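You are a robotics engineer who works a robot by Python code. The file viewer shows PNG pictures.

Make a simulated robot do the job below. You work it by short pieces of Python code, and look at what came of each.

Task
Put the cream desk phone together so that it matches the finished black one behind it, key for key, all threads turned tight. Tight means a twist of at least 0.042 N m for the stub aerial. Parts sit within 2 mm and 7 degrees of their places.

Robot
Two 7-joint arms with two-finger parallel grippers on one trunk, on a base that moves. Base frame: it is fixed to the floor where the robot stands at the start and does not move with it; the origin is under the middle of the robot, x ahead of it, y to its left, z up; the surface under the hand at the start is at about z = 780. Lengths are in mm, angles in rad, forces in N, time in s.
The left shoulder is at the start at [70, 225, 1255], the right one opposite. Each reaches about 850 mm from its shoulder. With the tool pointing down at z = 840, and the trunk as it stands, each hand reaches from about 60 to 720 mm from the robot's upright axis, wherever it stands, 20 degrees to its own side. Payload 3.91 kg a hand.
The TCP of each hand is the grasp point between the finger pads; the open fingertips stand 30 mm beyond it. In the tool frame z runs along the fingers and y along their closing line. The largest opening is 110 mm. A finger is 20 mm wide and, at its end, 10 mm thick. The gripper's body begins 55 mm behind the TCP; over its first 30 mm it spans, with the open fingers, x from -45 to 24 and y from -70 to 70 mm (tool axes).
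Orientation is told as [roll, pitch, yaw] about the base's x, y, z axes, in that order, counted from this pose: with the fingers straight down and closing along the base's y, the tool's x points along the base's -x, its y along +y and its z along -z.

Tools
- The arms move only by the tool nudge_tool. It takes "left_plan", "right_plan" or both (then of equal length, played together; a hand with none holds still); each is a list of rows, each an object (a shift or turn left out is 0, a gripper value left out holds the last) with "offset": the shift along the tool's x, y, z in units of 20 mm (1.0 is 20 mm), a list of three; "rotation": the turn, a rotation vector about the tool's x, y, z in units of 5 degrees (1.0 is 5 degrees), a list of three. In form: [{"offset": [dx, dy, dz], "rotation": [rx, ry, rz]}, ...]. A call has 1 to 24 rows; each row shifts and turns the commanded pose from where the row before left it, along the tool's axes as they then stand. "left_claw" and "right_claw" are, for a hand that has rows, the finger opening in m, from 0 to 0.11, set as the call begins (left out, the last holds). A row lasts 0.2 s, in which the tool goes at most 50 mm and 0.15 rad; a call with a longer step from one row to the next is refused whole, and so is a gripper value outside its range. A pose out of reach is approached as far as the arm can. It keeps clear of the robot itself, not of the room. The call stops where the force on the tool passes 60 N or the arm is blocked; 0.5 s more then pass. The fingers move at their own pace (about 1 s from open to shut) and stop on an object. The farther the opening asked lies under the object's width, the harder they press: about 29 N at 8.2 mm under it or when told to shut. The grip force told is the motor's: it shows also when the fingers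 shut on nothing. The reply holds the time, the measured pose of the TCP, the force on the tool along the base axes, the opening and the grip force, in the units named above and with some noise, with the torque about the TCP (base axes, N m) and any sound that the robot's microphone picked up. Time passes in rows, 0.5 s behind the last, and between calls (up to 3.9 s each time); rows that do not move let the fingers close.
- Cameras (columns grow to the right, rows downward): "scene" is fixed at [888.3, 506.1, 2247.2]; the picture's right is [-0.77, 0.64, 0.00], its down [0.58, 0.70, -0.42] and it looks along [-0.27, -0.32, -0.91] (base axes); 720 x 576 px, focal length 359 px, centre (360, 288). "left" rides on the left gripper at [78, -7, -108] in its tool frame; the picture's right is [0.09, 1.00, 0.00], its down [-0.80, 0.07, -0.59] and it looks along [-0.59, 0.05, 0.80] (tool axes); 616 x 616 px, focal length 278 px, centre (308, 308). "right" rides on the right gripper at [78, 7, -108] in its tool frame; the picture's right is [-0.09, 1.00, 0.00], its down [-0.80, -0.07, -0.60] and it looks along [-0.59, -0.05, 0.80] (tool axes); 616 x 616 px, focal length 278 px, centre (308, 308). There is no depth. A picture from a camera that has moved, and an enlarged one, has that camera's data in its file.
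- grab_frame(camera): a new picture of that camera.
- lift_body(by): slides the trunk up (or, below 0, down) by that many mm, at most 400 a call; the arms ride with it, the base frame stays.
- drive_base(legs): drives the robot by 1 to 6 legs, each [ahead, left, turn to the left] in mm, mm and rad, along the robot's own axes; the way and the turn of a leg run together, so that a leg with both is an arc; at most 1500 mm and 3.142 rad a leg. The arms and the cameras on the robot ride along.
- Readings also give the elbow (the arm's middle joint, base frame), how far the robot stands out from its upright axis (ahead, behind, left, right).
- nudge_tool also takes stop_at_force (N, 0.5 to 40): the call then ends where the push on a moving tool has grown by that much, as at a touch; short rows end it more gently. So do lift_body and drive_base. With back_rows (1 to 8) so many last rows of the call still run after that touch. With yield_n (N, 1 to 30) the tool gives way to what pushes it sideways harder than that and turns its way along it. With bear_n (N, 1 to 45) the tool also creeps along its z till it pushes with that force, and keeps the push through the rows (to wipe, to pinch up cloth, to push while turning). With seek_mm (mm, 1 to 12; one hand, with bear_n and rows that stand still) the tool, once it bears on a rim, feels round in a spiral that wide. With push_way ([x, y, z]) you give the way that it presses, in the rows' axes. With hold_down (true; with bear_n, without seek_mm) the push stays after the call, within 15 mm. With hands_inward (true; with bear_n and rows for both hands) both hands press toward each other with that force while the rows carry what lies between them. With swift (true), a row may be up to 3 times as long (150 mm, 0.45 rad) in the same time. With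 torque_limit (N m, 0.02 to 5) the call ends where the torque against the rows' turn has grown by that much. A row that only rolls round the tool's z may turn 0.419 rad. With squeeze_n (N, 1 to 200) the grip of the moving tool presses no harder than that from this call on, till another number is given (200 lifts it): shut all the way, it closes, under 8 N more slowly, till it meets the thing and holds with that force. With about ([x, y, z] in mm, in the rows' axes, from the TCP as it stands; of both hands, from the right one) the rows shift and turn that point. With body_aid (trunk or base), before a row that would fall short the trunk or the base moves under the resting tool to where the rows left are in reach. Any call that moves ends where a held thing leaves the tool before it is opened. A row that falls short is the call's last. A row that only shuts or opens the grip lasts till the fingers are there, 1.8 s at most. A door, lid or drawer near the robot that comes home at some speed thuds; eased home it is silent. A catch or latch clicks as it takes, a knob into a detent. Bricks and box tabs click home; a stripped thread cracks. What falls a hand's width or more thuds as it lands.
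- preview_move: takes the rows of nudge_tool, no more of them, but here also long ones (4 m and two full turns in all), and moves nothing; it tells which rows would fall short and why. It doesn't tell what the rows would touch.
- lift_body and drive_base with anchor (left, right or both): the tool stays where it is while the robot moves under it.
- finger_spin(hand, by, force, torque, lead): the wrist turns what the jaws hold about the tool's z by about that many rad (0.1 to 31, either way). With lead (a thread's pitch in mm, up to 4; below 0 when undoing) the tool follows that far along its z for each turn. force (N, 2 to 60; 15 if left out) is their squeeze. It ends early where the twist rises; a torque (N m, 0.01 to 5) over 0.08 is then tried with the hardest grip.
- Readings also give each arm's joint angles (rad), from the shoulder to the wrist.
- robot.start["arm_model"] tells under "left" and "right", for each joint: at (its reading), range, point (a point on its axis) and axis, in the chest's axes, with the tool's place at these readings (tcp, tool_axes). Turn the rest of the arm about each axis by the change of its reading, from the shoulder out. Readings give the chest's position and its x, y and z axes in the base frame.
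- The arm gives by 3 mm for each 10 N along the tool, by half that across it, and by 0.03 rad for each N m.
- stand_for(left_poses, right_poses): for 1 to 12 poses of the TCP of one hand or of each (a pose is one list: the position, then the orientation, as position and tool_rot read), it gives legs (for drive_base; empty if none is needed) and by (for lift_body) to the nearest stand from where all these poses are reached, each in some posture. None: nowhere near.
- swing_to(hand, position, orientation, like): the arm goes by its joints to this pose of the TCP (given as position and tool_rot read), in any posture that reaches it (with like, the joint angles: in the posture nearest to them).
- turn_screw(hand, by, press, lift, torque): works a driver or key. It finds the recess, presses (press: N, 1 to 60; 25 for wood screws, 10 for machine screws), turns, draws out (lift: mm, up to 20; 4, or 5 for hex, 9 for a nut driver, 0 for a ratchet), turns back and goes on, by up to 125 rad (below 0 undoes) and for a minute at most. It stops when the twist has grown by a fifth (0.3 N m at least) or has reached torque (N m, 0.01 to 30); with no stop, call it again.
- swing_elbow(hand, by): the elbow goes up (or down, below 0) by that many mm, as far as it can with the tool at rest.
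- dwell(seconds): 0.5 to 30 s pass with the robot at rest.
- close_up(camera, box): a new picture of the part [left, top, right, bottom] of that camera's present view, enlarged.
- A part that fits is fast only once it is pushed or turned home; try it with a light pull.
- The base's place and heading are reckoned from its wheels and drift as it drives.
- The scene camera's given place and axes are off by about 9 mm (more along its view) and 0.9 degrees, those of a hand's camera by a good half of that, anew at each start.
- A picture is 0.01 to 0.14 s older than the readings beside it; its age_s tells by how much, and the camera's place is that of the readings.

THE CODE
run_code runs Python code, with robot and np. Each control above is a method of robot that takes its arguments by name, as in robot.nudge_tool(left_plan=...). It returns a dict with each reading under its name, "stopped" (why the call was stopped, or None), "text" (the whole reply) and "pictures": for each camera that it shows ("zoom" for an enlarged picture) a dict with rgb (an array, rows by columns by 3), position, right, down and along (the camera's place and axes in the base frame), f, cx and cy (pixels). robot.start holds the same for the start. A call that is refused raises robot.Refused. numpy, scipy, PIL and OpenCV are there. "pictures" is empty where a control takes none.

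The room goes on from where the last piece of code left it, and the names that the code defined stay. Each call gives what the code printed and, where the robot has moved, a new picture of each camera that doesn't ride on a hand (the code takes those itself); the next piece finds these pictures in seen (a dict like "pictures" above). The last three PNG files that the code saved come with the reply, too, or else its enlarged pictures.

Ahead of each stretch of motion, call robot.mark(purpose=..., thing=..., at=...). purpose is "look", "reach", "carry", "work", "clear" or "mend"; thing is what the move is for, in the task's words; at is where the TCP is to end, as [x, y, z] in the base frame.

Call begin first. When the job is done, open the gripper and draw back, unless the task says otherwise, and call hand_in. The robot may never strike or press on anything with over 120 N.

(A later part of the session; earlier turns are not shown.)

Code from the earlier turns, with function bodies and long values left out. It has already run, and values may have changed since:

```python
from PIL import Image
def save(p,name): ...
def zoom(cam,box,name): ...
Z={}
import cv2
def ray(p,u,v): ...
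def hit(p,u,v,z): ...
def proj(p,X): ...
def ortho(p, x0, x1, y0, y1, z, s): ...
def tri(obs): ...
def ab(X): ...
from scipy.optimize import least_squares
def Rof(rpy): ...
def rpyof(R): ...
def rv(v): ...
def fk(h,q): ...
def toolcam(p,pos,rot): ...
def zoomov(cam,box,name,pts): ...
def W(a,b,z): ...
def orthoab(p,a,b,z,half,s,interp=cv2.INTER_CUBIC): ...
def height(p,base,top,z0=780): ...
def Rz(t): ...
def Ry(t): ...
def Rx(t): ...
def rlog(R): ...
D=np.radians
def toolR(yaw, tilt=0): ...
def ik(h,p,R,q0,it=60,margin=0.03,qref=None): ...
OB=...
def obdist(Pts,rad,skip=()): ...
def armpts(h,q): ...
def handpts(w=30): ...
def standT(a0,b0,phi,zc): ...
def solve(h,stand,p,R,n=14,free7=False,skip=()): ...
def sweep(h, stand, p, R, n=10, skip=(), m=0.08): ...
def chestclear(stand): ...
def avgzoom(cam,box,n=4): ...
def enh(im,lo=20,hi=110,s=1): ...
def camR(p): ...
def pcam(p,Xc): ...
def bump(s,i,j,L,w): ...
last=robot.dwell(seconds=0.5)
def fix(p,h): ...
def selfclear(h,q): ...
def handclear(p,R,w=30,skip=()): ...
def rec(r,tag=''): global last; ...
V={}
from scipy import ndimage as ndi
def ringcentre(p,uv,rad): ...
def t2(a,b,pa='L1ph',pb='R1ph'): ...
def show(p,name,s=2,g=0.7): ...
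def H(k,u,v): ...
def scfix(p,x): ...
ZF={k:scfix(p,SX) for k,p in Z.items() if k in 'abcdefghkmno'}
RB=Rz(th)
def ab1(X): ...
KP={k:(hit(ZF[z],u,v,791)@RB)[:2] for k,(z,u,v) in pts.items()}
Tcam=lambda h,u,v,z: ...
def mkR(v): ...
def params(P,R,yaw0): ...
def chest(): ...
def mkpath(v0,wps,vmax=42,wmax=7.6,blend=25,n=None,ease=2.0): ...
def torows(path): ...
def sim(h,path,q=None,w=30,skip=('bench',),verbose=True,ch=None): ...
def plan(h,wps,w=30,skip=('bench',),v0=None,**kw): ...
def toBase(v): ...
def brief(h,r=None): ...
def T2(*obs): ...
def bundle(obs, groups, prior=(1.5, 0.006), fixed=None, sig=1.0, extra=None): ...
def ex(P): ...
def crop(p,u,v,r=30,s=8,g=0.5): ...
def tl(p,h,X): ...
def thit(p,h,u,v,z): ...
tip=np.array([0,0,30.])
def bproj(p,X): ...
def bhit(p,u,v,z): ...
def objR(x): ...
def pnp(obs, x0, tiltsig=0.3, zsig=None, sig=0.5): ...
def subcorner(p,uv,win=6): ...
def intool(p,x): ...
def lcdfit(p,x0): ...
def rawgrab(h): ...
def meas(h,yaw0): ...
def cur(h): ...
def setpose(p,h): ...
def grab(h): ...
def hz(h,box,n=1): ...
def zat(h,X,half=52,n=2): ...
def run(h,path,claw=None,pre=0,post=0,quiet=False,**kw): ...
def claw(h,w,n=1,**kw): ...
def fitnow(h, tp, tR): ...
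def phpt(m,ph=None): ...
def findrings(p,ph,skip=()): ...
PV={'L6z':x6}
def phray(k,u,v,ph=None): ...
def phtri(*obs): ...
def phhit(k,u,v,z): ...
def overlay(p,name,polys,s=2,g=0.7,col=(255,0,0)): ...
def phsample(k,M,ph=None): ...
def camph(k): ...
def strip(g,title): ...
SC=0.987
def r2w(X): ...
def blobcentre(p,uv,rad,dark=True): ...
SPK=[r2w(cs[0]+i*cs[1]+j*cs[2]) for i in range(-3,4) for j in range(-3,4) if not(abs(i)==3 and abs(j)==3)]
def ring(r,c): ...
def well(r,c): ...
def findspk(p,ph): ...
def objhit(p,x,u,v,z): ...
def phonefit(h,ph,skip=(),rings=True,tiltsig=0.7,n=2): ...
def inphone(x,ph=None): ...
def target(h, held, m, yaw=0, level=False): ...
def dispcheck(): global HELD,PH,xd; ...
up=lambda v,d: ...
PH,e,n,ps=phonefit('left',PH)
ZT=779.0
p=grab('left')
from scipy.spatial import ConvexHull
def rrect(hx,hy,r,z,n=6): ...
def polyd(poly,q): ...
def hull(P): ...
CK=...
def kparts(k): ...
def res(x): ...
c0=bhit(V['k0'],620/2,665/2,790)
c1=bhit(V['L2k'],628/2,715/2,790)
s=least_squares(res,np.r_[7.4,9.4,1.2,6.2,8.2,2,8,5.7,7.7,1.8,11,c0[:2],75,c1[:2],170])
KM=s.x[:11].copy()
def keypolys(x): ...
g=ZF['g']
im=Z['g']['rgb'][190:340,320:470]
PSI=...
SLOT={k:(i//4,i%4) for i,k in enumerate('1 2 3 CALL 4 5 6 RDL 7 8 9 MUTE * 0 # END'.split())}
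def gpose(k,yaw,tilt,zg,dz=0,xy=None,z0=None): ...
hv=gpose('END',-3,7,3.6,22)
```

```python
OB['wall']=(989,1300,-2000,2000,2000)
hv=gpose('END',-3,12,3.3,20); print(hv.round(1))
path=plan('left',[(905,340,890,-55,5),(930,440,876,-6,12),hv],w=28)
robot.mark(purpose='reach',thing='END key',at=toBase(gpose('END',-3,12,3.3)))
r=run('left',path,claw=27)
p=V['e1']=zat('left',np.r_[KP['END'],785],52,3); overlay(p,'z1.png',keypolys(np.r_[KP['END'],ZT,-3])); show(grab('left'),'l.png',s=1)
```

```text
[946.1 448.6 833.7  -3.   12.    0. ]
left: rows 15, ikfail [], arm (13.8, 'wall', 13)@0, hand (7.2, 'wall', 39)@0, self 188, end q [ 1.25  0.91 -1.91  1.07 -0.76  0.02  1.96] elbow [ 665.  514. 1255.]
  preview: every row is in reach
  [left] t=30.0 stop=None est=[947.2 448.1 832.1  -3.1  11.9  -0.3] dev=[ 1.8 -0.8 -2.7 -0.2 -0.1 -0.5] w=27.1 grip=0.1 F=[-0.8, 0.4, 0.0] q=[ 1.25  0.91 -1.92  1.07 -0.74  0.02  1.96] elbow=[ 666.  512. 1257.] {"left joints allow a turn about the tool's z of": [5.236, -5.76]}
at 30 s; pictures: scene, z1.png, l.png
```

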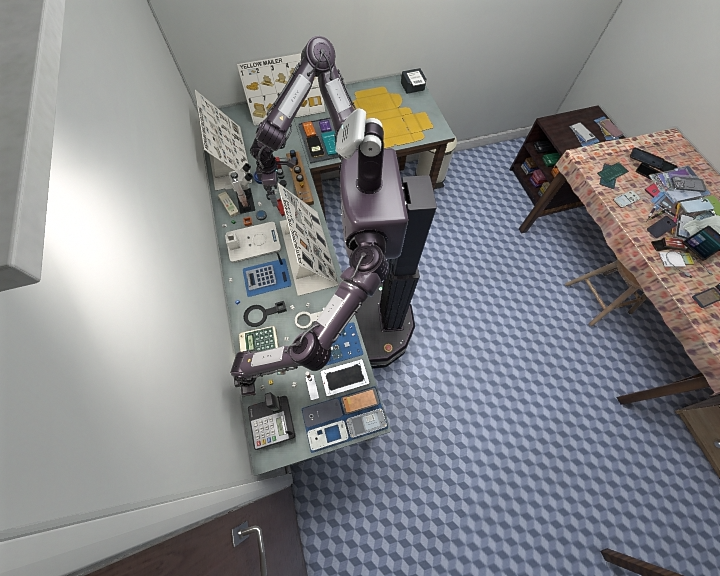

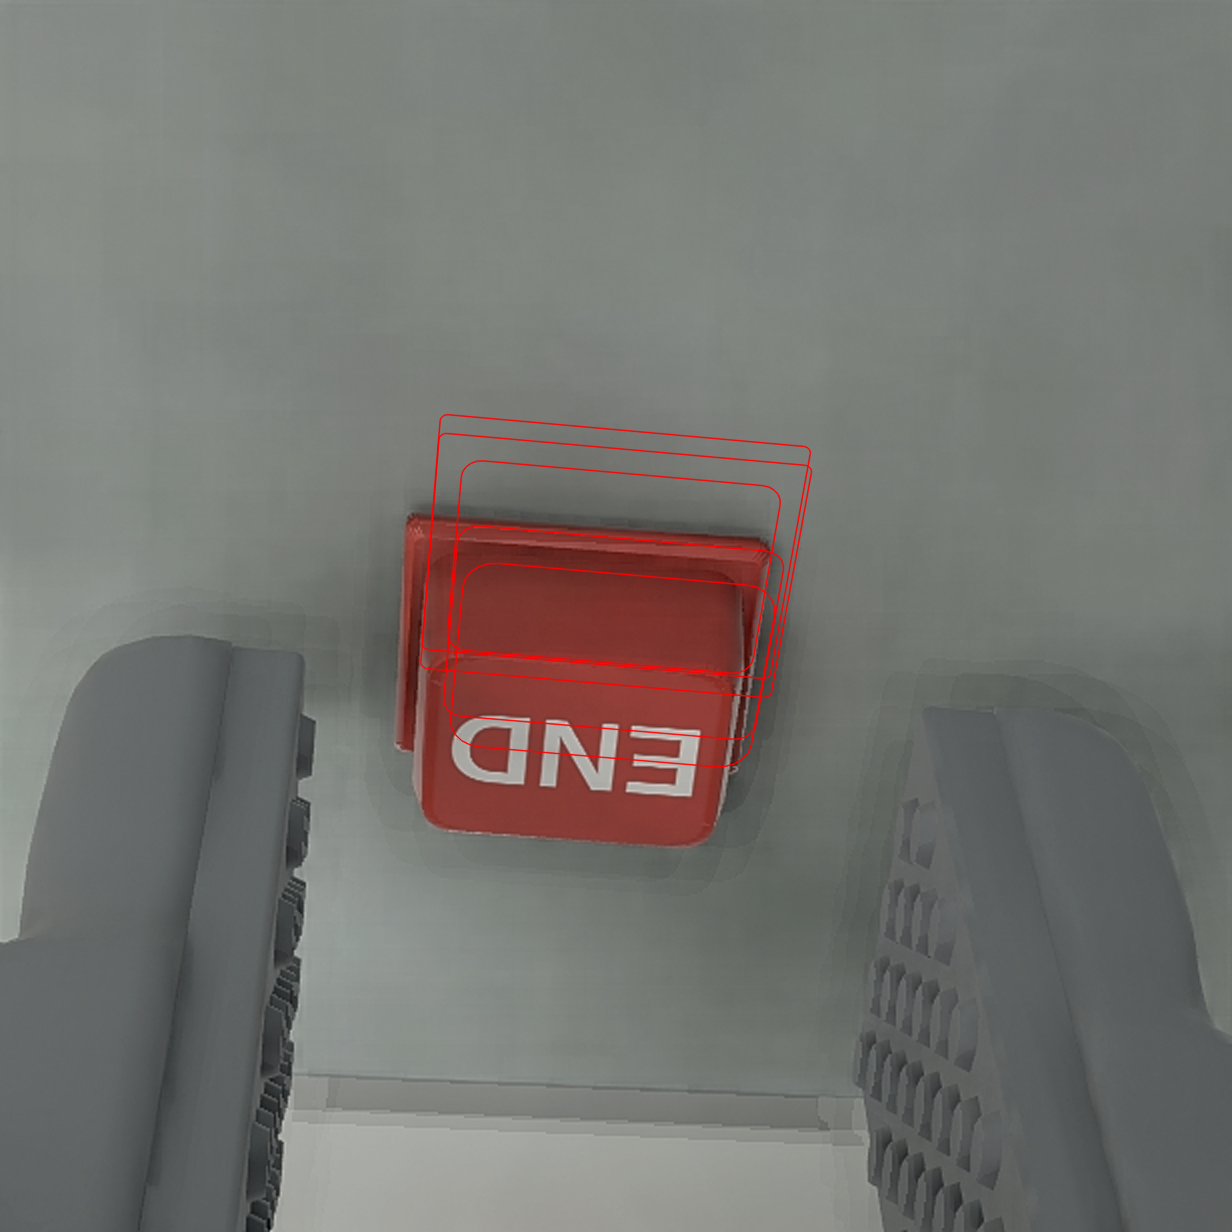

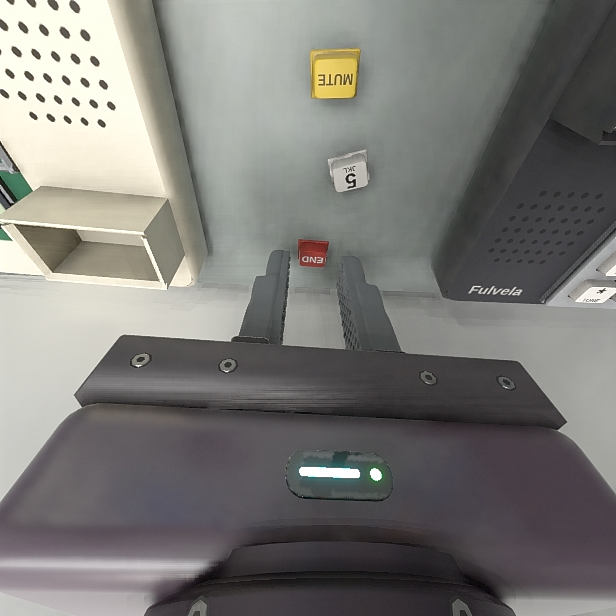

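```python
def inpoly(poly,Q,margin=0):
    c=poly.astype(np.float32).reshape(-1,1,2); return np.array([cv2.pointPolygonTest(c,(float(q[0]),float(q[1])),True)>-margin for q in Q])
def fingerpolys(p,w):
    out=[]
    for s in(-1,1):
        M=np.array([[x,s*(w/2+y),z] for x in(-10,10) for y,z in((0,30),(10,30),(0,-55),(18,-55),(18,9))]); out.append(hull(proj(p,M@p['Rt'].T+p['Pt'])))
    return out
def keycontour(p,x,w=None,step=0.7,inner=False):
    fl,cap,top=kparts(KM); R=objR(x); f=lambda M:bproj(p,M@R.T+x[:3]); pf,pc=f(fl),f(cap); hf,hc=ConvexHull(pf).vertices,ConvexHull(pc).vertices
    S=[];T=[];K=[]
    for kind,M,idx in((0,fl,hf),(1,cap,hc)):
        for a,b in zip(M[idx],M[np.roll(idx,-1)]):
            L=np.linalg.norm(b-a); n=max(1,int(round(L/step)))
            if L<0.3: continue
            for t in (np.arange(n)+.5)/n: S.append(a+(b-a)*t); T.append((b-a)/L); K.append(kind)
    S=np.array(S);T=np.array(T);K=np.array(K); U=f(S); t2=f(S+0.1*T)-U; t2/=np.linalg.norm(t2,axis=1)[:,None]; N=np.stack([t2[:,1],-t2[:,0]],1)
    N*=np.sign(np.sum(N*(U-np.where(K[:,None]==0,pf.mean(0),pc.mean(0))),1))[:,None]
    ppm=p['f']/np.linalg.norm(p['position']@RB-x[:3])
    keep=np.where(K==0,~inpoly(pc[hc],U,0.3*ppm),~inpoly(pf[hf],U,0.3*ppm))
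    if w is not None:
        for fp in fingerpolys(p,w): keep&=~inpoly(fp,U,0.5*ppm)
    keep&=(U>8).all(1)&(U<p['rgb'].shape[0]-8).all(1)
    return S[keep],N[keep],K[keep],ppm
def chromafeat(p,kind,sig=1.0):
    im=ndi.gaussian_filter(p['rgb'].astype(float)+4,(sig,sig,0)); L=np.log(im); R,G,B=L[...,0],L[...,1],L[...,2]
    return {'END':R-G,'MUTE':R-B,'RDL':B-R,'CALL':G-R}.get(kind,(R-G)+0.3*(G-B))
def samp(A,U): return ndi.map_coordinates(A,[U[...,1]-.5,U[...,0]-.5],order=1,mode='nearest')
def keyfit(p,k,x0,w=None,rad=9,dyaw=8,zsig=None,tiltsig=0.05,verbose=True,free=None):
    x=np.r_[x0,[0]*(6-len(x0))].astype(float); C=chromafeat(p,k,1.5); Lm=ndi.gaussian_filter(p['rgb'].astype(float),(0.7,0.7,0))
    if rad>0:
        best=(-1e9,); g=np.arange(-rad,rad+.01,0.4); dx,dy=np.meshgrid(g,g); 
        for yw in np.arange(-dyaw,dyaw+.1,2):
            xx=x.copy(); xx[3]+=yw; S,N,K,ppm=keycontour(p,xx,None,1.2); Xw=S@objR(xx).T+xx[:3]
            U=bproj(p,Xw[None]+np.stack([dx.ravel(),dy.ravel(),0*dx.ravel()],1)[:,None]); d=0.45*ppm
            sc=np.clip(samp(C,U-N*d)-samp(C,U+N*d),-.05,0.3 if k in('END','MUTE','RDL','CALL') else 0.06).mean(1); i=sc.argmax()
            if sc[i]>best[0]: best=(sc[i],xx+[dx.ravel()[i],dy.ravel()[i],0,0,0,0])
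        x=best[1]
    xp=x.copy(); C=chromafeat(p,k,0.8)
    for it,sr in enumerate((0.7,0.45,0.3,0.25)):
        S,N,K,ppm=keycontour(p,x,w,0.5); U=bproj(p,S@objR(x).T+x[:3]); t=np.arange(-sr*ppm-1,sr*ppm+1.01,0.25); Q=U[:,None]+t[None,:,None]*N[:,None]
        cg=-np.gradient(samp(C,Q),axis=1); cg/=np.maximum(np.median(cg.max(1)),1e-6)
        lg=np.sqrt(sum(np.gradient(samp(Lm[...,c],Q),axis=1)**2 for c in range(3))); lg/=np.maximum(np.median(lg.max(1)),1e-6)
        sc=np.where(K[:,None]==1,cg+1.5*lg,cg+0.3*lg); sc=ndi.gaussian_filter1d(sc,2,axis=1); j=sc.argmax(1); ok=(j>0)&(j<len(t)-1)&(sc.max(1)>0.5); E=U+t[j][:,None]*N
        def res(y): return np.r_[np.sum((bproj(p,S[ok]@objR(y).T+y[:3])-E[ok])*N[ok],1)/0.6,(y[4:]-xp[4:])/tiltsig,[(y[2]-xp[2])/zsig] if zsig else []]
        s=least_squares(res,x,loss='soft_l1'); x=s.x
    e=np.median(np.abs(s.fun[:ok.sum()]))*0.6/ppm
    if verbose: print(f'  key {k}: {x.round(2)} n={ok.sum()}/{len(ok)} med={e:.3f}mm')
    return x
def keyshow(items,name='z1.png',r=150):
    tiles=[]
    for p,x in items:
        im=overlay(p,'tmp.png',[P for i,P in enumerate(keypolys(x)) if i in(0,4)],col=(0,0,255)); u,v=(2*bproj(p,x[:3]+[0,0,5])).astype(int); R=2*r
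        im=cv2.copyMakeBorder(im,R,R,R,R,0); tiles.append(im[v:v+2*R,u:u+2*R])
    Image.fromarray(np.hstack(tiles)).save(name)
    import os; os.remove('tmp.png')
items=[]
for k in('END','5','MUTE'):
    p=V['e'+k]=zat('left',np.r_[KP[k]+[5,-2],785],52,3); x=keyfit(p,k,np.r_[KP[k]+[4,-1],ZT,PSI[k]],w=27); items.append((p,x))
keyshow(items,r=130)
for k,kk,x0 in(('k0','0',[771.9,291.8,779,71]),('L2k','*',[960.4,-49.3,779,169])): keyfit(V[k],kk,x0)
print('wall edge',bhit(V['e1'],400/2,1079/2,779),bhit(V['e1'],800/2,1098/2,779))
```

```text
key END: [960.23 446.85 776.3   -1.12   0.     0.06] n=148/152 med=0.051mm
  key 5: [907.3  462.55 779.43  16.76  -1.1   -0.  ] n=144/144 med=0.038mm
  key MUTE: [870.93 451.24 777.92   3.54  -0.01   0.01] n=102/104 med=0.024mm
  key 0: [770.   290.91 776.46  71.31   0.    -0.01] n=143/150 med=0.037mm
  key *: [964.83 -51.85 775.22 169.33  -0.06  -0.04] n=149/157 med=0.073mm
wall edge [991.98522549 437.48831212 779.        ] [992.20189799 462.24048142 779.        ]
at 30 s; pictures: z1.png
```

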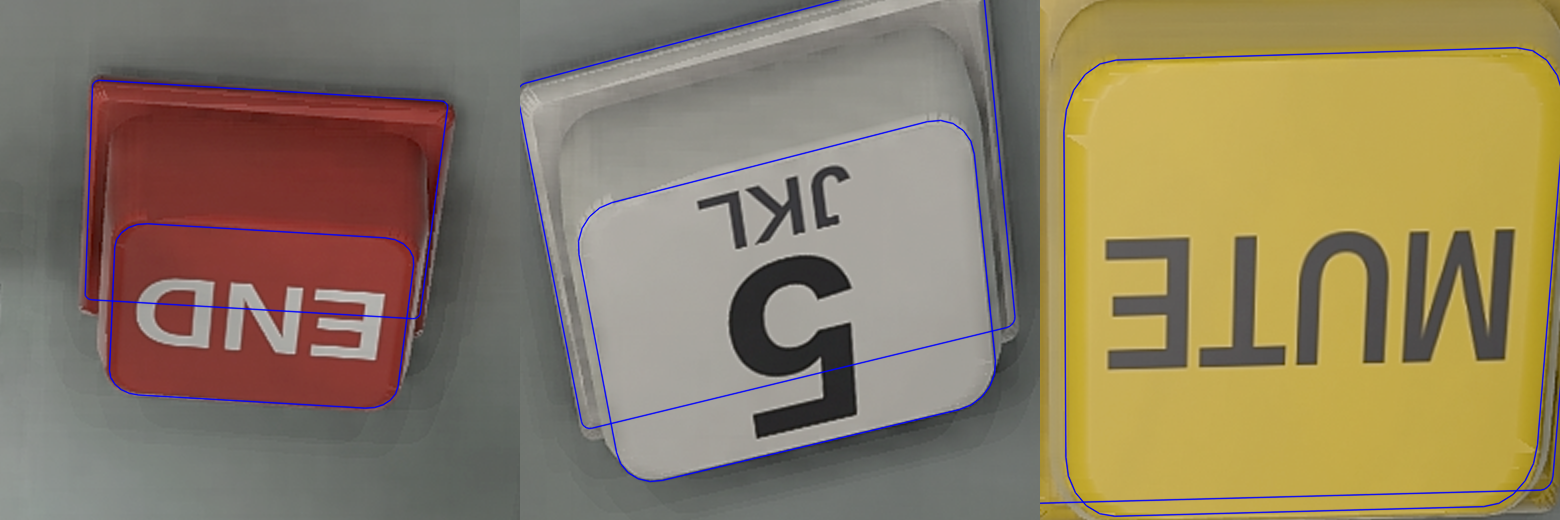

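```python
PHk0=PH.copy()
x0=PV['L1ph'].copy(); cp=V['L1ph']['position']@RB; x0[:3]=cp+(phpt([-0.67,-0.65,0],x0)-cp)*SC
o=findrings(V['L1ph'],x0)+findspk(V['L1ph'],x0); PH1,e=pnp(o,x0,tiltsig=1); print('L1',PH1.round(2),e,len(o))
# phone in the present view
p=V['eS']=hz('left',[0,0,130,130],3); show(p,'z1.png',s=1)
best=None
for da in np.arange(-3,8,1.5):
  for db in np.arange(-6,4,1.5):
    x0=PH+[da,db,0,0,0,0]; o=findspk(p,x0)
    if len(o)>=15:
        x,e=pnp(o,x0,tiltsig=0.5)
        if e<1: print(da,db,len(o),x.round(2),round(e,2)); 
        if best is None or (len(o),-e)>best[0]: best=((len(o),-e),x)
```

```text
L1 [856.2  280.78 810.01  -3.15  -0.07   0.61] 0.17988649638759235 61
-1.5 -6.0 18 [859.21 273.72 808.91  -3.23  -0.02   0.6 ] 0.46
-1.5 -4.5 20 [859.22 273.69 808.82  -3.23  -0.12   0.62] 0.51
-1.5 -3.0 20 [859.22 273.67 808.79  -3.23  -0.15   0.63] 0.49
0.0 -6.0 19 [859.21 273.7  808.87  -3.24  -0.08   0.6 ] 0.51
0.0 -4.5 20 [859.2  273.71 808.9   -3.24  -0.07   0.59] 0.5
0.0 -1.5 22 [859.48 279.58 809.09  -3.27  -0.04   0.49] 0.43
0.0 0.0 23 [859.51 279.58 808.99  -3.25  -0.05   0.56] 0.47
0.0 1.5 24 [859.5  279.58 809.    -3.25  -0.04   0.55] 0.47
1.5 -6.0 16 [859.21 273.7  808.88  -3.24  -0.06   0.6 ] 0.52
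1.5 -1.5 20 [859.48 279.59 809.13  -3.27   0.04   0.48] 0.42
1.5 0.0 20 [859.51 279.58 809.    -3.25  -0.03   0.55] 0.48
4.5 -6.0 20 [865.01 273.4  808.98  -3.25  -0.01   0.55] 0.47
4.5 -4.5 21 [865.04 273.37 808.86  -3.24  -0.09   0.61] 0.5
4.5 1.5 16 [865.42 279.2  808.74  -3.2   -0.15   0.7 ] 0.49
6.0 -6.0 18 [865.05 273.38 808.88  -3.23  -0.04   0.59] 0.51
6.0 -4.5 19 [865.04 273.38 808.91  -3.24  -0.03   0.58] 0.5
6.0 -1.5 22 [865.32 279.26 809.08  -3.26   0.04   0.5 ] 0.44
6.0 0.0 23 [865.34 279.24 808.97  -3.25  -0.05   0.56] 0.47
6.0 1.5 24 [865.34 279.24 808.98  -3.25  -0.04   0.55] 0.47
7.5 -6.0 16 [865.05 273.35 808.84  -3.24  -0.08   0.61] 0.51
7.5 -3.0 16 [865.31 279.22 809.13  -3.28  -0.02   0.44] 0.42
7.5 -1.5 20 [865.34 279.24 808.97  -3.25  -0.03   0.55] 0.48
7.5 0.0 21 [865.34 279.24 808.98  -3.26  -0.03   0.55] 0.47
7.5 3.0 15 [865.61 285.06 809.27  -3.29  -0.     0.33] 0.31
at 30 s; pictures: z1.png
```

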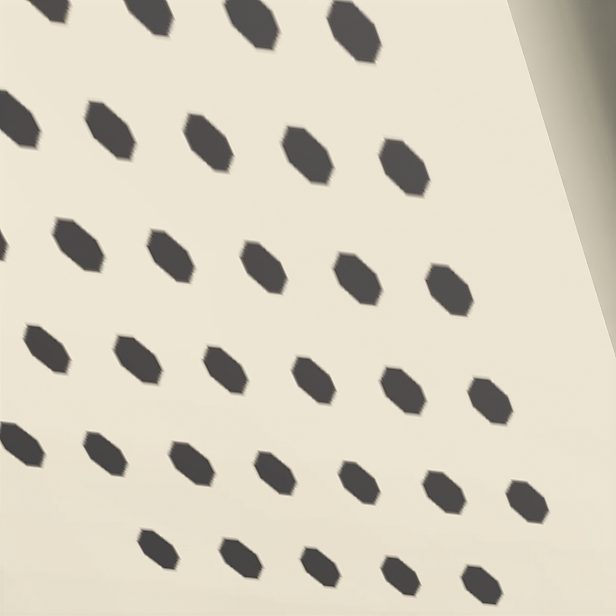

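```python
PHe=np.array([859.5,279.58,809.0,-3.25,-0.05,0.3])
def rayph(p,X,ph): R=objR(ph); o=R.T@(p['position']@RB-ph[:3]); d=R.T@(X-p['position']@RB); return o,d/np.linalg.norm(d)
def rays2(rs):
    A=sum(np.eye(3)-np.outer(d,d) for o,d in rs); b=sum((np.eye(3)-np.outer(d,d))@o for o,d in rs); X=np.linalg.solve(A,b); return X,np.linalg.norm((np.eye(3)-np.outer(rs[0][1],rs[0][1]))@(X-rs[0][0]))
for k,vk,phv,x0 in(('0','k0',PHk0,[770,290.9,776.5,71.3]),('END','eEND',PHe,[960.2,446.85,776.3,-1.1]),('5','e5',PHe,[907.3,462.5,779.4,16.8]),('MUTE','eMUTE',PHe,[870.9,451.2,777.9,3.5])):
    xa=keyfit(V[vk],k,x0,rad=0,verbose=False); xb=keyfit(V['L1b'],k,np.r_[KP[k],779,x0[3]],rad=5,dyaw=2,zsig=0.2,verbose=False)
    X,e=rays2([rayph(V[vk],xa[:3]+[0,0,5],phv),rayph(V['L1b'],xb[:3]+[0,0,5],PH1)]); print(k,(X-[0,0,5]).round(2),round(e,2),'size-based',inphone(xa,phv)[:3].round(2),phpt(X-[0,0,5],phv).round(2))
```

```text
0 [-86.1    7.27 -29.23] 0.21 size-based [-89.32   5.79 -33.82] [773.29 292.22 781.05]
END [ 88.24 172.16 -30.53] 0.34 size-based [ 91.06 172.54 -33.67] [957.4  446.62 779.45]
5 [ 37.56 185.35 -31.78] 0.26 size-based [ 37.32 185.23 -30.58] [907.54 462.66 778.23]
MUTE [  1.61 171.85 -31.31] 0.05 size-based [  1.66 171.87 -32.01] [870.88 451.22 778.59]
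at 30 s; pictures: none, as the robot has not moved
```

```python
def keyedges(p,k,x,w=None,sr=0.35):
    C=chromafeat(p,k,0.8); Lm=ndi.gaussian_filter(p['rgb'].astype(float),(0.7,0.7,0))
    S,N,K,ppm=keycontour(p,x,w,0.5); U=bproj(p,S@objR(x).T+x[:3]); t=np.arange(-sr*ppm-1,sr*ppm+1.01,0.25); Q=U[:,None]+t[None,:,None]*N[:,None]
    cg=-np.gradient(samp(C,Q),axis=1); cg/=np.maximum(np.median(cg.max(1)),1e-6)
    lg=np.sqrt(sum(np.gradient(samp(Lm[...,c],Q),axis=1)**2 for c in range(3))); lg/=np.maximum(np.median(lg.max(1)),1e-6)
    sc=np.where(K[:,None]==1,cg+1.5*lg,cg+0.3*lg); sc=ndi.gaussian_filter1d(sc,2,axis=1); j=sc.argmax(1); ok=(j>0)&(j<len(t)-1)&(sc.max(1)>0.5)
    return (U+t[j][:,None]*N)[ok],K[ok],ppm
def polydv(poly,Q):
    a=poly; b=np.roll(poly,-1,0); d=b-a; L=(d*d).sum(1)+1e-12; t=np.clip(((Q[:,None]-a)*d).sum(2)/L,0,1); e=Q[:,None]-(a+t[...,None]*d); i=(e*e).sum(2).argmin(1); e=e[np.arange(len(Q)),i]
    area=np.sum(a[:,0]*b[:,1]-a[:,1]*b[:,0]); return np.hypot(*e.T)*np.sign((d[i,1]*e[:,0]-d[i,0]*e[:,1])*area)
KD=[('k0','0',[771.9,291.8,779.8,71],0.7),('L2k','*',[960.4,-49.3,779,169],1.5),('eEND','END',[958,446.7,778.7,-1],0.5),('e5','5',[907.5,462.6,778.6,16.8],0.5),('eMUTE','MUTE',[870.9,451.2,778.6,3.5],0.5)]
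def refitKM(KD):
    global KM
    xs=[keyfit(V[v],k,x0,rad=3,dyaw=2,zsig=0.05,verbose=False) for v,k,x0,_ in KD]; K0=KM.copy()
    for it in range(2):
        ed=[keyedges(V[v],k,x) for (v,k,_,_),x in zip(KD,xs)]
        def res(y):
            fl,cap,top=kparts(y[:11]); r=[(y[:11]-K0)/np.array([.3,.3,.3,.3,.3,.6,1,.3,.3,.4,.4])]
            for i,((v,k,x0,zs),(E,K,ppm)) in enumerate(zip(KD,ed)):
                q=y[11+4*i:15+4*i]; f=lambda M:bproj(V[v],M@Rz(D(q[3])).T+q[:3])
                r+=[polydv(hull(f(fl)),E[K==0])/ppm/0.25,polydv(hull(f(cap)),E[K==1])/ppm/0.2,[(q[2]-x0[2])/zs]]
            return np.concatenate(r)
        s=least_squares(res,np.r_[KM,np.ravel([x[:4] for x in xs])],loss='soft_l1'); KM=s.x[:11].copy(); xs=[np.r_[s.x[11+4*i:15+4*i],0,0] for i in range(len(KD))]
    print(dict(zip('fx fy tf cx cy rc z1 tx ty rt H'.split(),KM.round(2).tolist())))
    for (v,k,x0,_),x in zip(KD,xs): print(k,x[:4].round(2),'free:',keyfit(V[v],k,x,rad=0,verbose=False)[:4].round(2),'prior z',x0[2])
    return xs
xs=refitKM(KD)
for (v,k,_,_),x in zip(KD,xs): KP[k]=x[:2].copy(); PSI[k]=x[3]
```

```text
{'fx': 7.49, 'fy': 9.48, 'tf': 1.02, 'cx': 5.89, 'cy': 8.11, 'rc': 0.88, 'z1': 7.08, 'tx': 5.7, 'ty': 7.73, 'rt': 1.55, 'H': 9.44}
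0 [771.69 291.68 779.28  71.34] free: [771.62 291.65 779.18  71.39] prior z 779.8
* [961.53 -50.02 778.45 168.92] free: [961.82 -50.18 778.22 168.98] prior z 779
END [959.03 446.83 778.19  -1.32] free: [959.04 446.82 778.15  -1.34] prior z 778.7
5 [907.13 462.51 780.05  16.79] free: [907.04 462.47 780.29  16.79] prior z 778.6
MUTE [870.93 451.23 778.83   3.65] free: [870.92 451.22 778.94   3.59] prior z 778.6
at 30 s; pictures: none, as the robot has not moved
```

```python
def keyx(k,z=None): return np.r_[KP[k],ZT if z is None else z,PSI[k],0,0]
def width(h): return last[h+'_width']
def lookkey(h,k,x0,rad=9,dyaw=8,zsig=0.8,tiltsig=0.05):
    p=zat(h,x0[:3]+[0,0,5],52,3); x=keyfit(p,k,x0,w=width(h),rad=rad,dyaw=dyaw,zsig=zsig,tiltsig=tiltsig); return p,x
def alignyaw(psi,yaw): return psi+90*round((yaw-psi)/90)
def descend(h,k,x,tilt,zg,dx=0):
    v=cur(h); g=gpose(k,alignyaw(x[3],v[3]),tilt,zg,xy=x[:2],z0=x[2]); g[:2]+=dx*mkR(g)[:2,0]
    print('  clear',handclear(g[:3],mkR(g),width(h),('bench',)))
    robot.mark(purpose='reach',thing=k+' key',at=toBase(g))
    mid=g.copy(); mid[2]=min(v[2]-1,g[2]+10)
    return run(h,mkpath(v,[mid,g],vmax=12,wmax=4,blend=4))
def report(h,p,x):
    tp,tR=intool(p,x); v=cur(h); lowz=min((v[:3]+mkR(v)@np.array([s*10,0,30]))[2] for s in(-1,1))-x[2]
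    d=Rz(D(v[3])).T@(v[:3]+mkR(v)@tip-x[:3]); print(f'  tips off key: along {d[0]:.2f} across {d[1]:.2f}; low corner {lowz:.2f} above key foot; yaw err {v[3]-alignyaw(x[3],v[3]):.1f}')
    return d,lowz
x=np.r_[958.7,446.8,778.5,-1.3,0,0]
r=descend('left','END',x,13,3.3)
p,x=lookkey('left','END',x,rad=3,dyaw=2,zsig=1.0); report('left',p,x); keyshow([(p,x)],r=200); V['e2']=p
```

```text
clear (5.7, 'wall', 45)
  [left] t=31.1 stop=None est=[951.9 447.  813.4  -1.3  13.    0. ] dev=[-0.2  0.   0.6  0.   0.1  0. ] w=27.1 grip=0.0 F=[0.4, 0.0, -0.3] q=[ 1.2   0.87 -1.91  1.02 -0.7   0.01  1.98] elbow=[ 669.  505. 1247.] {"left joints allow a turn about the tool's z of": [5.236, -5.76]}
  key END: [959.53 446.99 776.37  -1.04  -0.01   0.02] n=146/152 med=0.073mm
  tips off key: along -0.84 across -0.20; low corner 5.53 above key foot; yaw err -0.3
at 31 s; pictures: scene, z1.png
```

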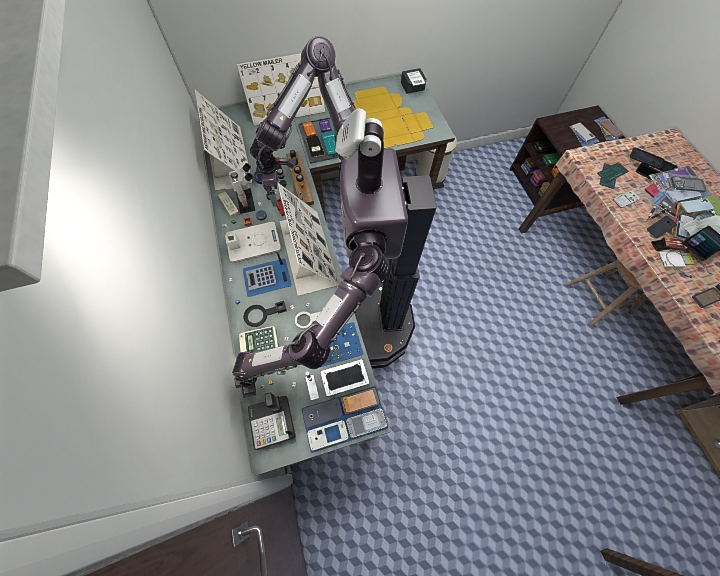

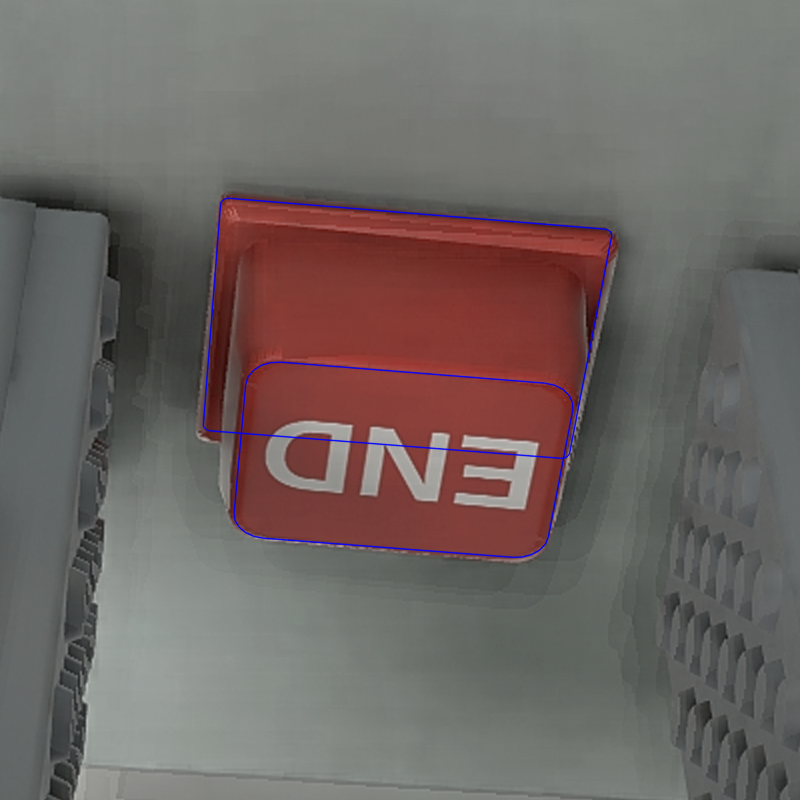

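```python
def toptex(p,x,step=0.1):
    gx,gy=np.meshgrid(np.arange(-5.2,5.21,step),np.arange(-7.0,7.01,step),indexing='ij'); M=np.stack([gx,gy,0*gx+KM[10]],-1).reshape(-1,3)
    M=M[(np.abs(M[:,0])<4.3)|(np.abs(M[:,1])<6.2)]
    G=p['rgb'].astype(float).mean(2); ppm=p['f']/np.linalg.norm(p['position']@RB-x[:3])
    return dict(M=M,G=G,U=bproj(p,M@objR(x).T+x[:3]),ppm=ppm)
def track(p,tex,x0,tiltsig=0.1,zsig=None,search=2.0,verbose=True):
    G=p['rgb'].astype(float).mean(2); x=np.array(x0,float); x0=x.copy(); M=tex['M']; ppm=p['f']/np.linalg.norm(p['position']@RB-x[:3]); nz=lambda a:(a-a.mean(-1,keepdims=True))/(a.std(-1,keepdims=True)+1e-6)
    for lev,sg in enumerate((0.35,0.15,0.09)):
        sub=slice(None,None,(7,3,1)[lev]); T=nz(samp(ndi.gaussian_filter(tex['G'],sg*tex['ppm']),tex['U'][sub])); Gs=ndi.gaussian_filter(G,sg*ppm); Ms=M[sub]
        if lev==0 and search>0:
            g=np.arange(-search,search+.01,0.3); d=np.array([[a,b,0] for a in g for b in g]); sc=(nz(samp(Gs,bproj(p,(Ms@objR(x).T+x[:3])[None]+d[:,None])))*T).mean(1); x[:3]+=d[sc.argmax()]
        f=lambda y: np.r_[(nz(samp(Gs,bproj(p,Ms@objR(y).T+y[:3])))-T)*(60/np.sqrt(len(T))),(y[4:]-x0[4:])/tiltsig,[(y[2]-x0[2])/zsig] if zsig else []]
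        s=least_squares(lambda d:f(x+d-1),np.ones(6),diff_step=0.01); x=x+s.x-1
    ncc=float((nz(samp(Gs,bproj(p,Ms@objR(x).T+x[:3])))*T).mean())
    if verbose: print(f'  track: {x.round(2)} ncc={ncc:.3f}')
    return x,ncc
xh=keyfit(V['eEND'],'END',np.r_[958.7,446.8,778.5,-1.3],rad=0,zsig=0.05); TEX={'END':toptex(V['eEND'],xh)}
x,n=track(V['e2'],TEX['END'],xh); report('left',V['e2'],x)
p=grab('left'); print(bproj(p,phpt(SPK[-1],PHe)),bproj(p,phpt(SPK[0],PHe)))
p=hz('left',[0,0,160,160],3); o=findspk(p,PHe); xx,e=pnp(o,PHe,tiltsig=0.3); print(len(o),xx.round(2),e,'table',phpt(inphone(xh,PHe)[:3],xx).round(2))
```

```text
key END: [958.81 446.81 778.45  -1.47   0.     0.01] n=145/149 med=0.052mm
  track: [959.13 446.95 776.86  -1.62   0.01   0.03] ncc=0.989
  tips off key: along -0.44 across -0.15; low corner 5.04 above key foot; yaw err 0.3
[ 65.40294981 116.29612813] [-167.0626872  -117.52538181]
11 [859.21 280.   808.22  -3.49   0.08   0.2 ] 0.2684764799006102 table [959.15 446.76 777.17]
at 31 s; pictures: 281_zoom.png, 282_zoom.png, 283_zoom.png
```

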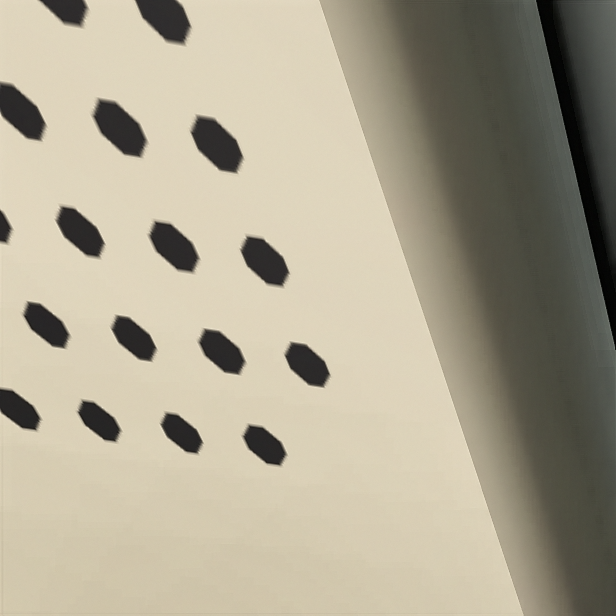

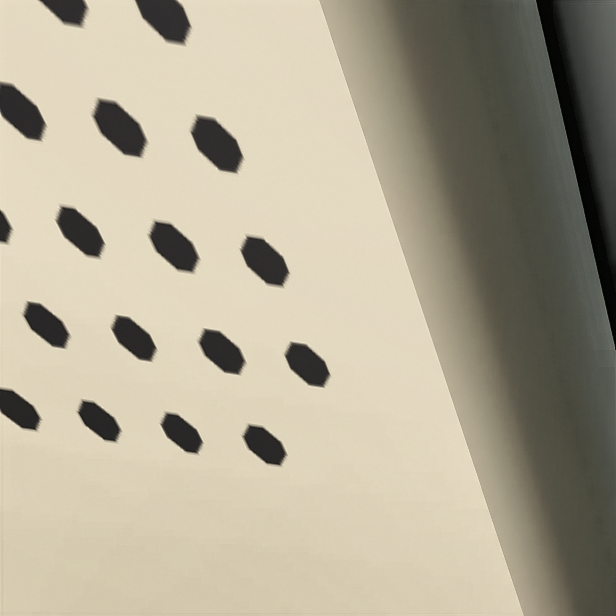

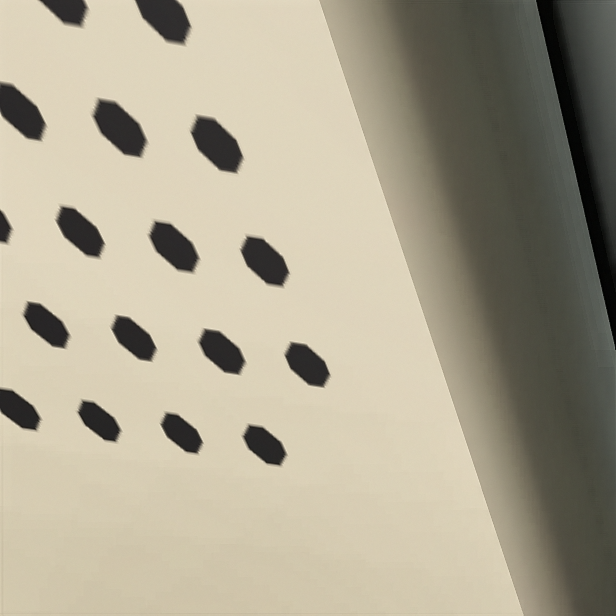

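```python
def adjust(h,k,x,zg,dx=0):
    v=cur(h); g=gpose(k,v[3],v[4],zg,xy=x[:2],z0=x[2]); g[5]=v[5]; g[:2]+=dx*mkR(g)[:2,0]; print('  adjust',(g-v)[:3].round(2)); return run(h,mkpath(v,[g],n=1))
def looktrack(h,k,x0,**kw):
    p=zat(h,x0[:3]+[0,0,5],52,3); x,n=track(p,TEX[k],x0,**kw); return p,x
r=adjust('left','END',x,3.3)
p,x=looktrack('left','END',x); d,lz=report('left',p,x)
if 2.4<lz<4.3:
    pre=intool(p,x); r=claw('left',0,squeeze_n=12)
    p,x=looktrack('left','END',fitnow('left',*pre),tiltsig=3); report('left',p,x); HELD=intool(p,x); print(pre[0].round(2),HELD[0].round(2))
keyshow([(p,x)],r=250)
```

```text
adjust [ 0.44  0.14 -1.74]
  [left] t=31.6 stop=None est=[952.2 446.9 811.7  -1.3  13.    0. ] dev=[-0.9 -1.1  0.5 -0.   0.   0. ] w=27.1 grip=0.0 F=[0.1, 0.7, 0.1] q=[ 1.2   0.86 -1.91  1.01 -0.7   0.01  1.98] elbow=[ 668.  506. 1245.] {"left joints allow a turn about the tool's z of": [5.236, -5.76]}
  track: [959.59 447.13 776.44  -1.58   0.01   0.04] ncc=0.991
  tips off key: along -0.59 across -0.37; low corner 3.78 above key foot; yaw err 0.3
  [left] t=33.0 stop=None est=[952.4 446.7 811.9  -1.3  13.   -0. ] dev=[ 0.8 -1.2  1.4  0.1 -0.2 -0.2] w=16.1 grip=10.5 F=[0.27, 0.12, 0.33] q=[ 1.2   0.86 -1.91  1.   -0.7   0.02  1.98] elbow=[ 666.  503. 1250.] {"left joints allow a turn about the tool's z of": [5.236, -5.76]}
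  track: [960.03 446.68 776.56  -0.85  -1.57  -0.75] ncc=0.966
  tips off key: along -0.93 across -0.12; low corner 3.88 above key foot; yaw err -0.4
[ 0.79  0.36 36.01] [ 0.47  0.12 36.18]
at 33 s; pictures: scene, z1.png
```

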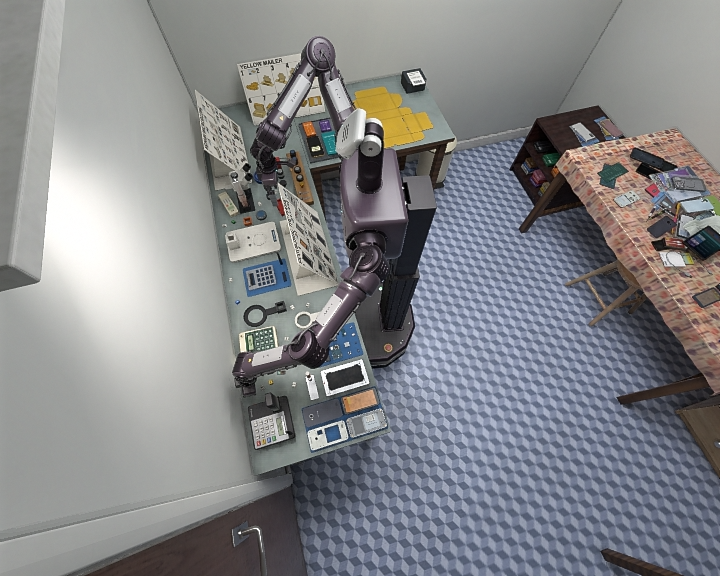

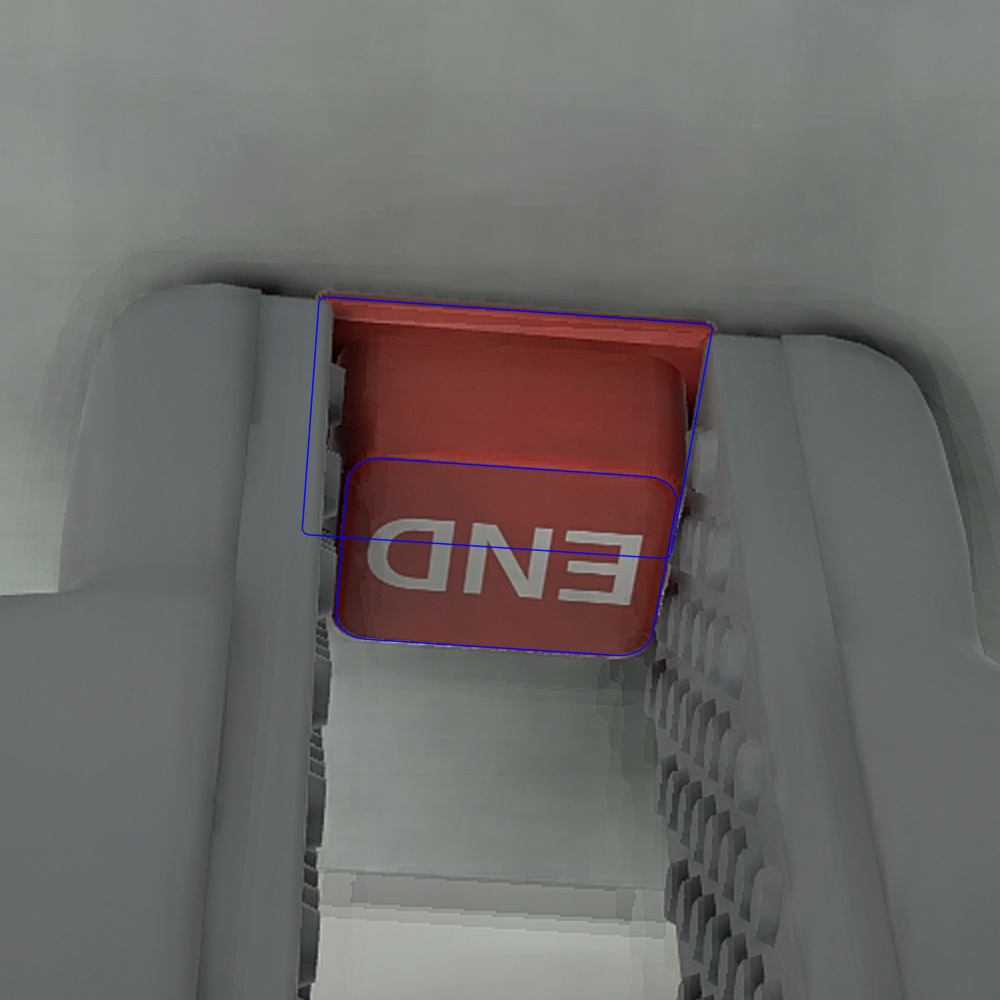

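```python
FILLED=set(); PH=np.array([859.3,279.8,809.5,-3.2,0,0])
def carry(h,k,yaw,vias,zh=9,lift=30,**kw):
    v=cur(h); w=v.copy(); w[3]=yaw; x=fitnow(h,*HELD); w[3]=yaw+((PH[3]-(x[3]+yaw-v[3]))+180)%360-180; w[5]=0
    w[:3]=phpt(well(*SLOT[k])+[0,0,zh])-mkR(w)@HELD[0]
    wps=[np.r_[v[:2],v[2]+lift,v[3:]]]+list(vias)+[np.r_[w[:2],w[2]+20,w[3:]],w]
    return plan(h,wps,w=17,**kw),w
def status(h,k,tiltsig=1.0,retrack=True,show_=True):
    global PH,HELD,xk
    PH,e,n,ps=phonefit(h,PH,skip=FILLED|{SLOT[k]})
    xk=fitnow(h,*HELD); p=zat(h,xk[:3]+[0,0,5],52,2)
    if retrack:
        xk,ncc=track(p,TEX[k],xk,tiltsig=tiltsig,search=1.0,verbose=False); HELD=intool(p,xk)
    q=inphone(xk); q[:3]-=well(*SLOT[k]); v=cur(h); lz=min(inphone(np.r_[v[:3]+mkR(v)@np.array([s*10,0,30]),0,0,0])[2] for s in(-1,1))
    print(f'  phone {PH.round(1)} e={e:.2f} n={n} | key-well {q.round(2)} ncc={ncc if retrack else 0:.2f} held {HELD[0].round(2)} low tip {lz:.2f}')
    if show_:
        c=well(*SLOT[k]); overlay(p,'z1.png',[keypolys(xk)[0],keypolys(xk)[4],[phpt(c+[sx*7.75,sy*9.7,0]) for sx,sy in((1,1),(1,-1),(-1,-1),(-1,1),(1,1))]],col=[(0,0,255),(0,0,255),(255,0,0)],s=2)
    return q
path,w=carry('left','END',-3,[(900,400,868,-3,13)],lift=35)
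robot.mark(purpose='carry',thing='END key',at=toBase(w-[0,0,9,0,0,0]))
r=run('left',path); q=status('left','END')
```

```text
left: rows 10, ikfail [], arm (16.7, 'wall', 13)@0, hand (5.3, 'wall', 45)@0, self 206, end q [ 1.24  0.81 -1.86  1.68 -0.92 -0.46  2.48] elbow [ 678.  493. 1250.]
  preview: every row is in reach
  [left] t=36.1 stop=None est=[820.2 247.3 853.7  -3.5  13.   -0.1] dev=[-1.8 -0.4 -0.2  0.2  0.1 -0.1] w=16.0 grip=10.0 F=[-0.5, 0.3, 0.7] q=[ 1.27  0.83 -1.9   1.72 -0.91 -0.46  2.51] elbow=[ 677.  497. 1254.] {"left joints allow a turn about the tool's z of": [5.76, -0.698]}
  phone [859.5 279.3 808.6  -3.3  -0.2   0.5] e=0.23 n=51 | key-well [-0.99  0.22  9.91  0.15 -1.63 -1.45] ncc=0.95 held [ 0.31  0.09 36.49] low tip 14.07
at 36 s; pictures: scene, z1.png
```

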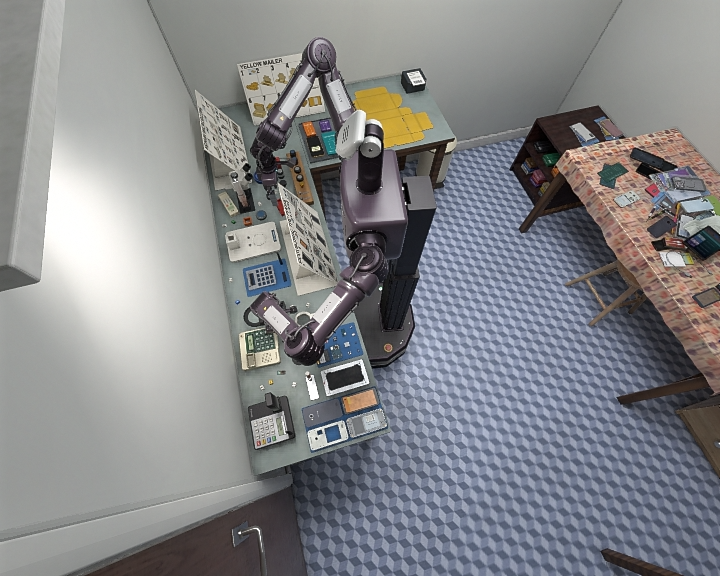

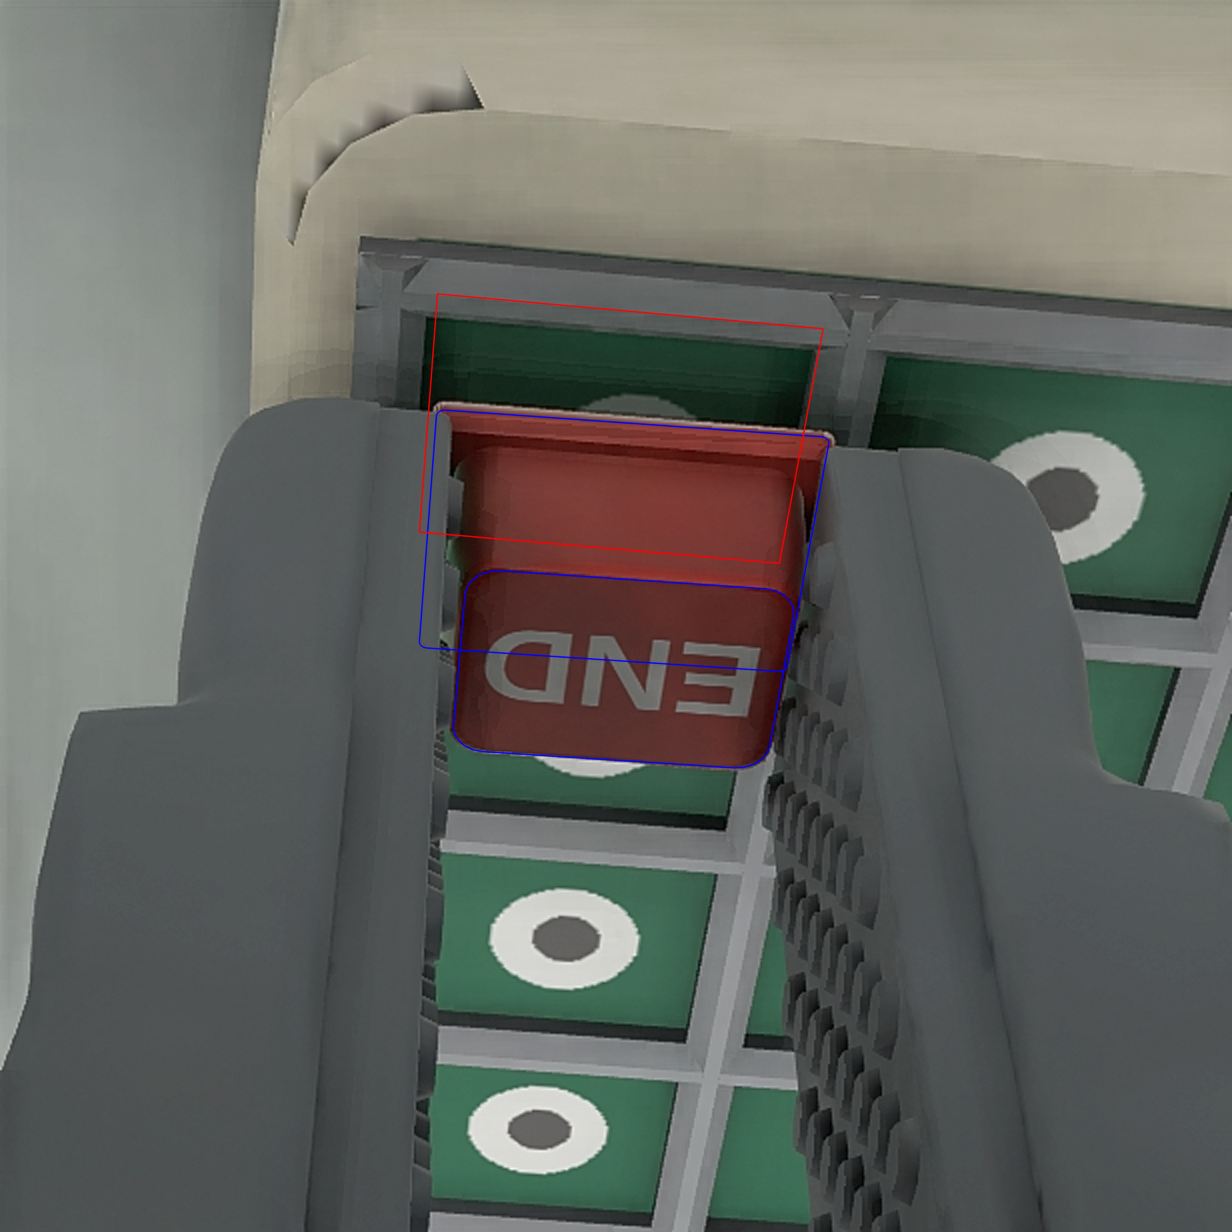

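```python
def squareheld(pre,post):
    # closing centres and squares the key; its lean stays as it lay
    tR=pre[1]; ang=np.arctan2(tR[1,0],tR[0,0]) if abs(tR[0,0])>0.7 else np.arctan2(tR[1,1],tR[0,1]); ang-=np.pi*round(ang/np.pi)
    return post[0],Rz(-ang)@tR
HELD=squareheld(pre,HELD)
q=status('left','END',tiltsig=0.05,show_=False)
def lower(h,k,z,guard=None):
    w=target(h,HELD,well(*SLOT[k])+[0,0,z]); v=cur(h)
    if abs(w[3]-v[3])<0.6: w[3]=v[3]
    print('  lower',(w-v)[:4].round(2)); dz=v[2]-w[2]
    path=mkpath(v,[np.r_[w[:2],w[2]+0.55*dz,w[3:]],w],vmax=6,blend=2) if dz>4 else mkpath(v,[w],n=1)
    return run(h,path,post=2 if dz<=4 else 0,**({'stop_at_force':guard} if guard else {}))
r=lower('left','END',1.8); q=status('left','END',tiltsig=0.05)
```

```text
phone [859.5 279.3 808.5  -3.3  -0.2   0.5] e=0.23 n=51 | key-well [-1.65  0.29 10.34  0.81  0.13 -0.65] ncc=0.95 held [ 0.84  0.18 35.98] low tip 14.14
  lower [ 1.67 -0.21 -8.54 -0.81]
  [left] t=37.3 stop=None est=[822.  247.1 845.1  -4.3  13.   -0.1] dev=[ 0.8  0.1 -0.3  0.  -0.1  0.1] w=16.0 grip=11.0 F=[0.0, -0.1, 0.7] q=[ 1.26  0.82 -1.9   1.69 -0.89 -0.46  2.47] elbow=[ 677.  491. 1251.] {"left joints allow a turn about the tool's z of": [5.76, -0.698]}
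  phone [859.6 279.4 808.   -3.2  -0.3   0.5] e=0.24 n=51 | key-well [ 0.01 -0.07  2.39 -0.03  0.17 -0.67] ncc=0.95 held [ 0.89  0.17 35.89] low tip 6.12
at 37 s; pictures: scene, z1.png
```

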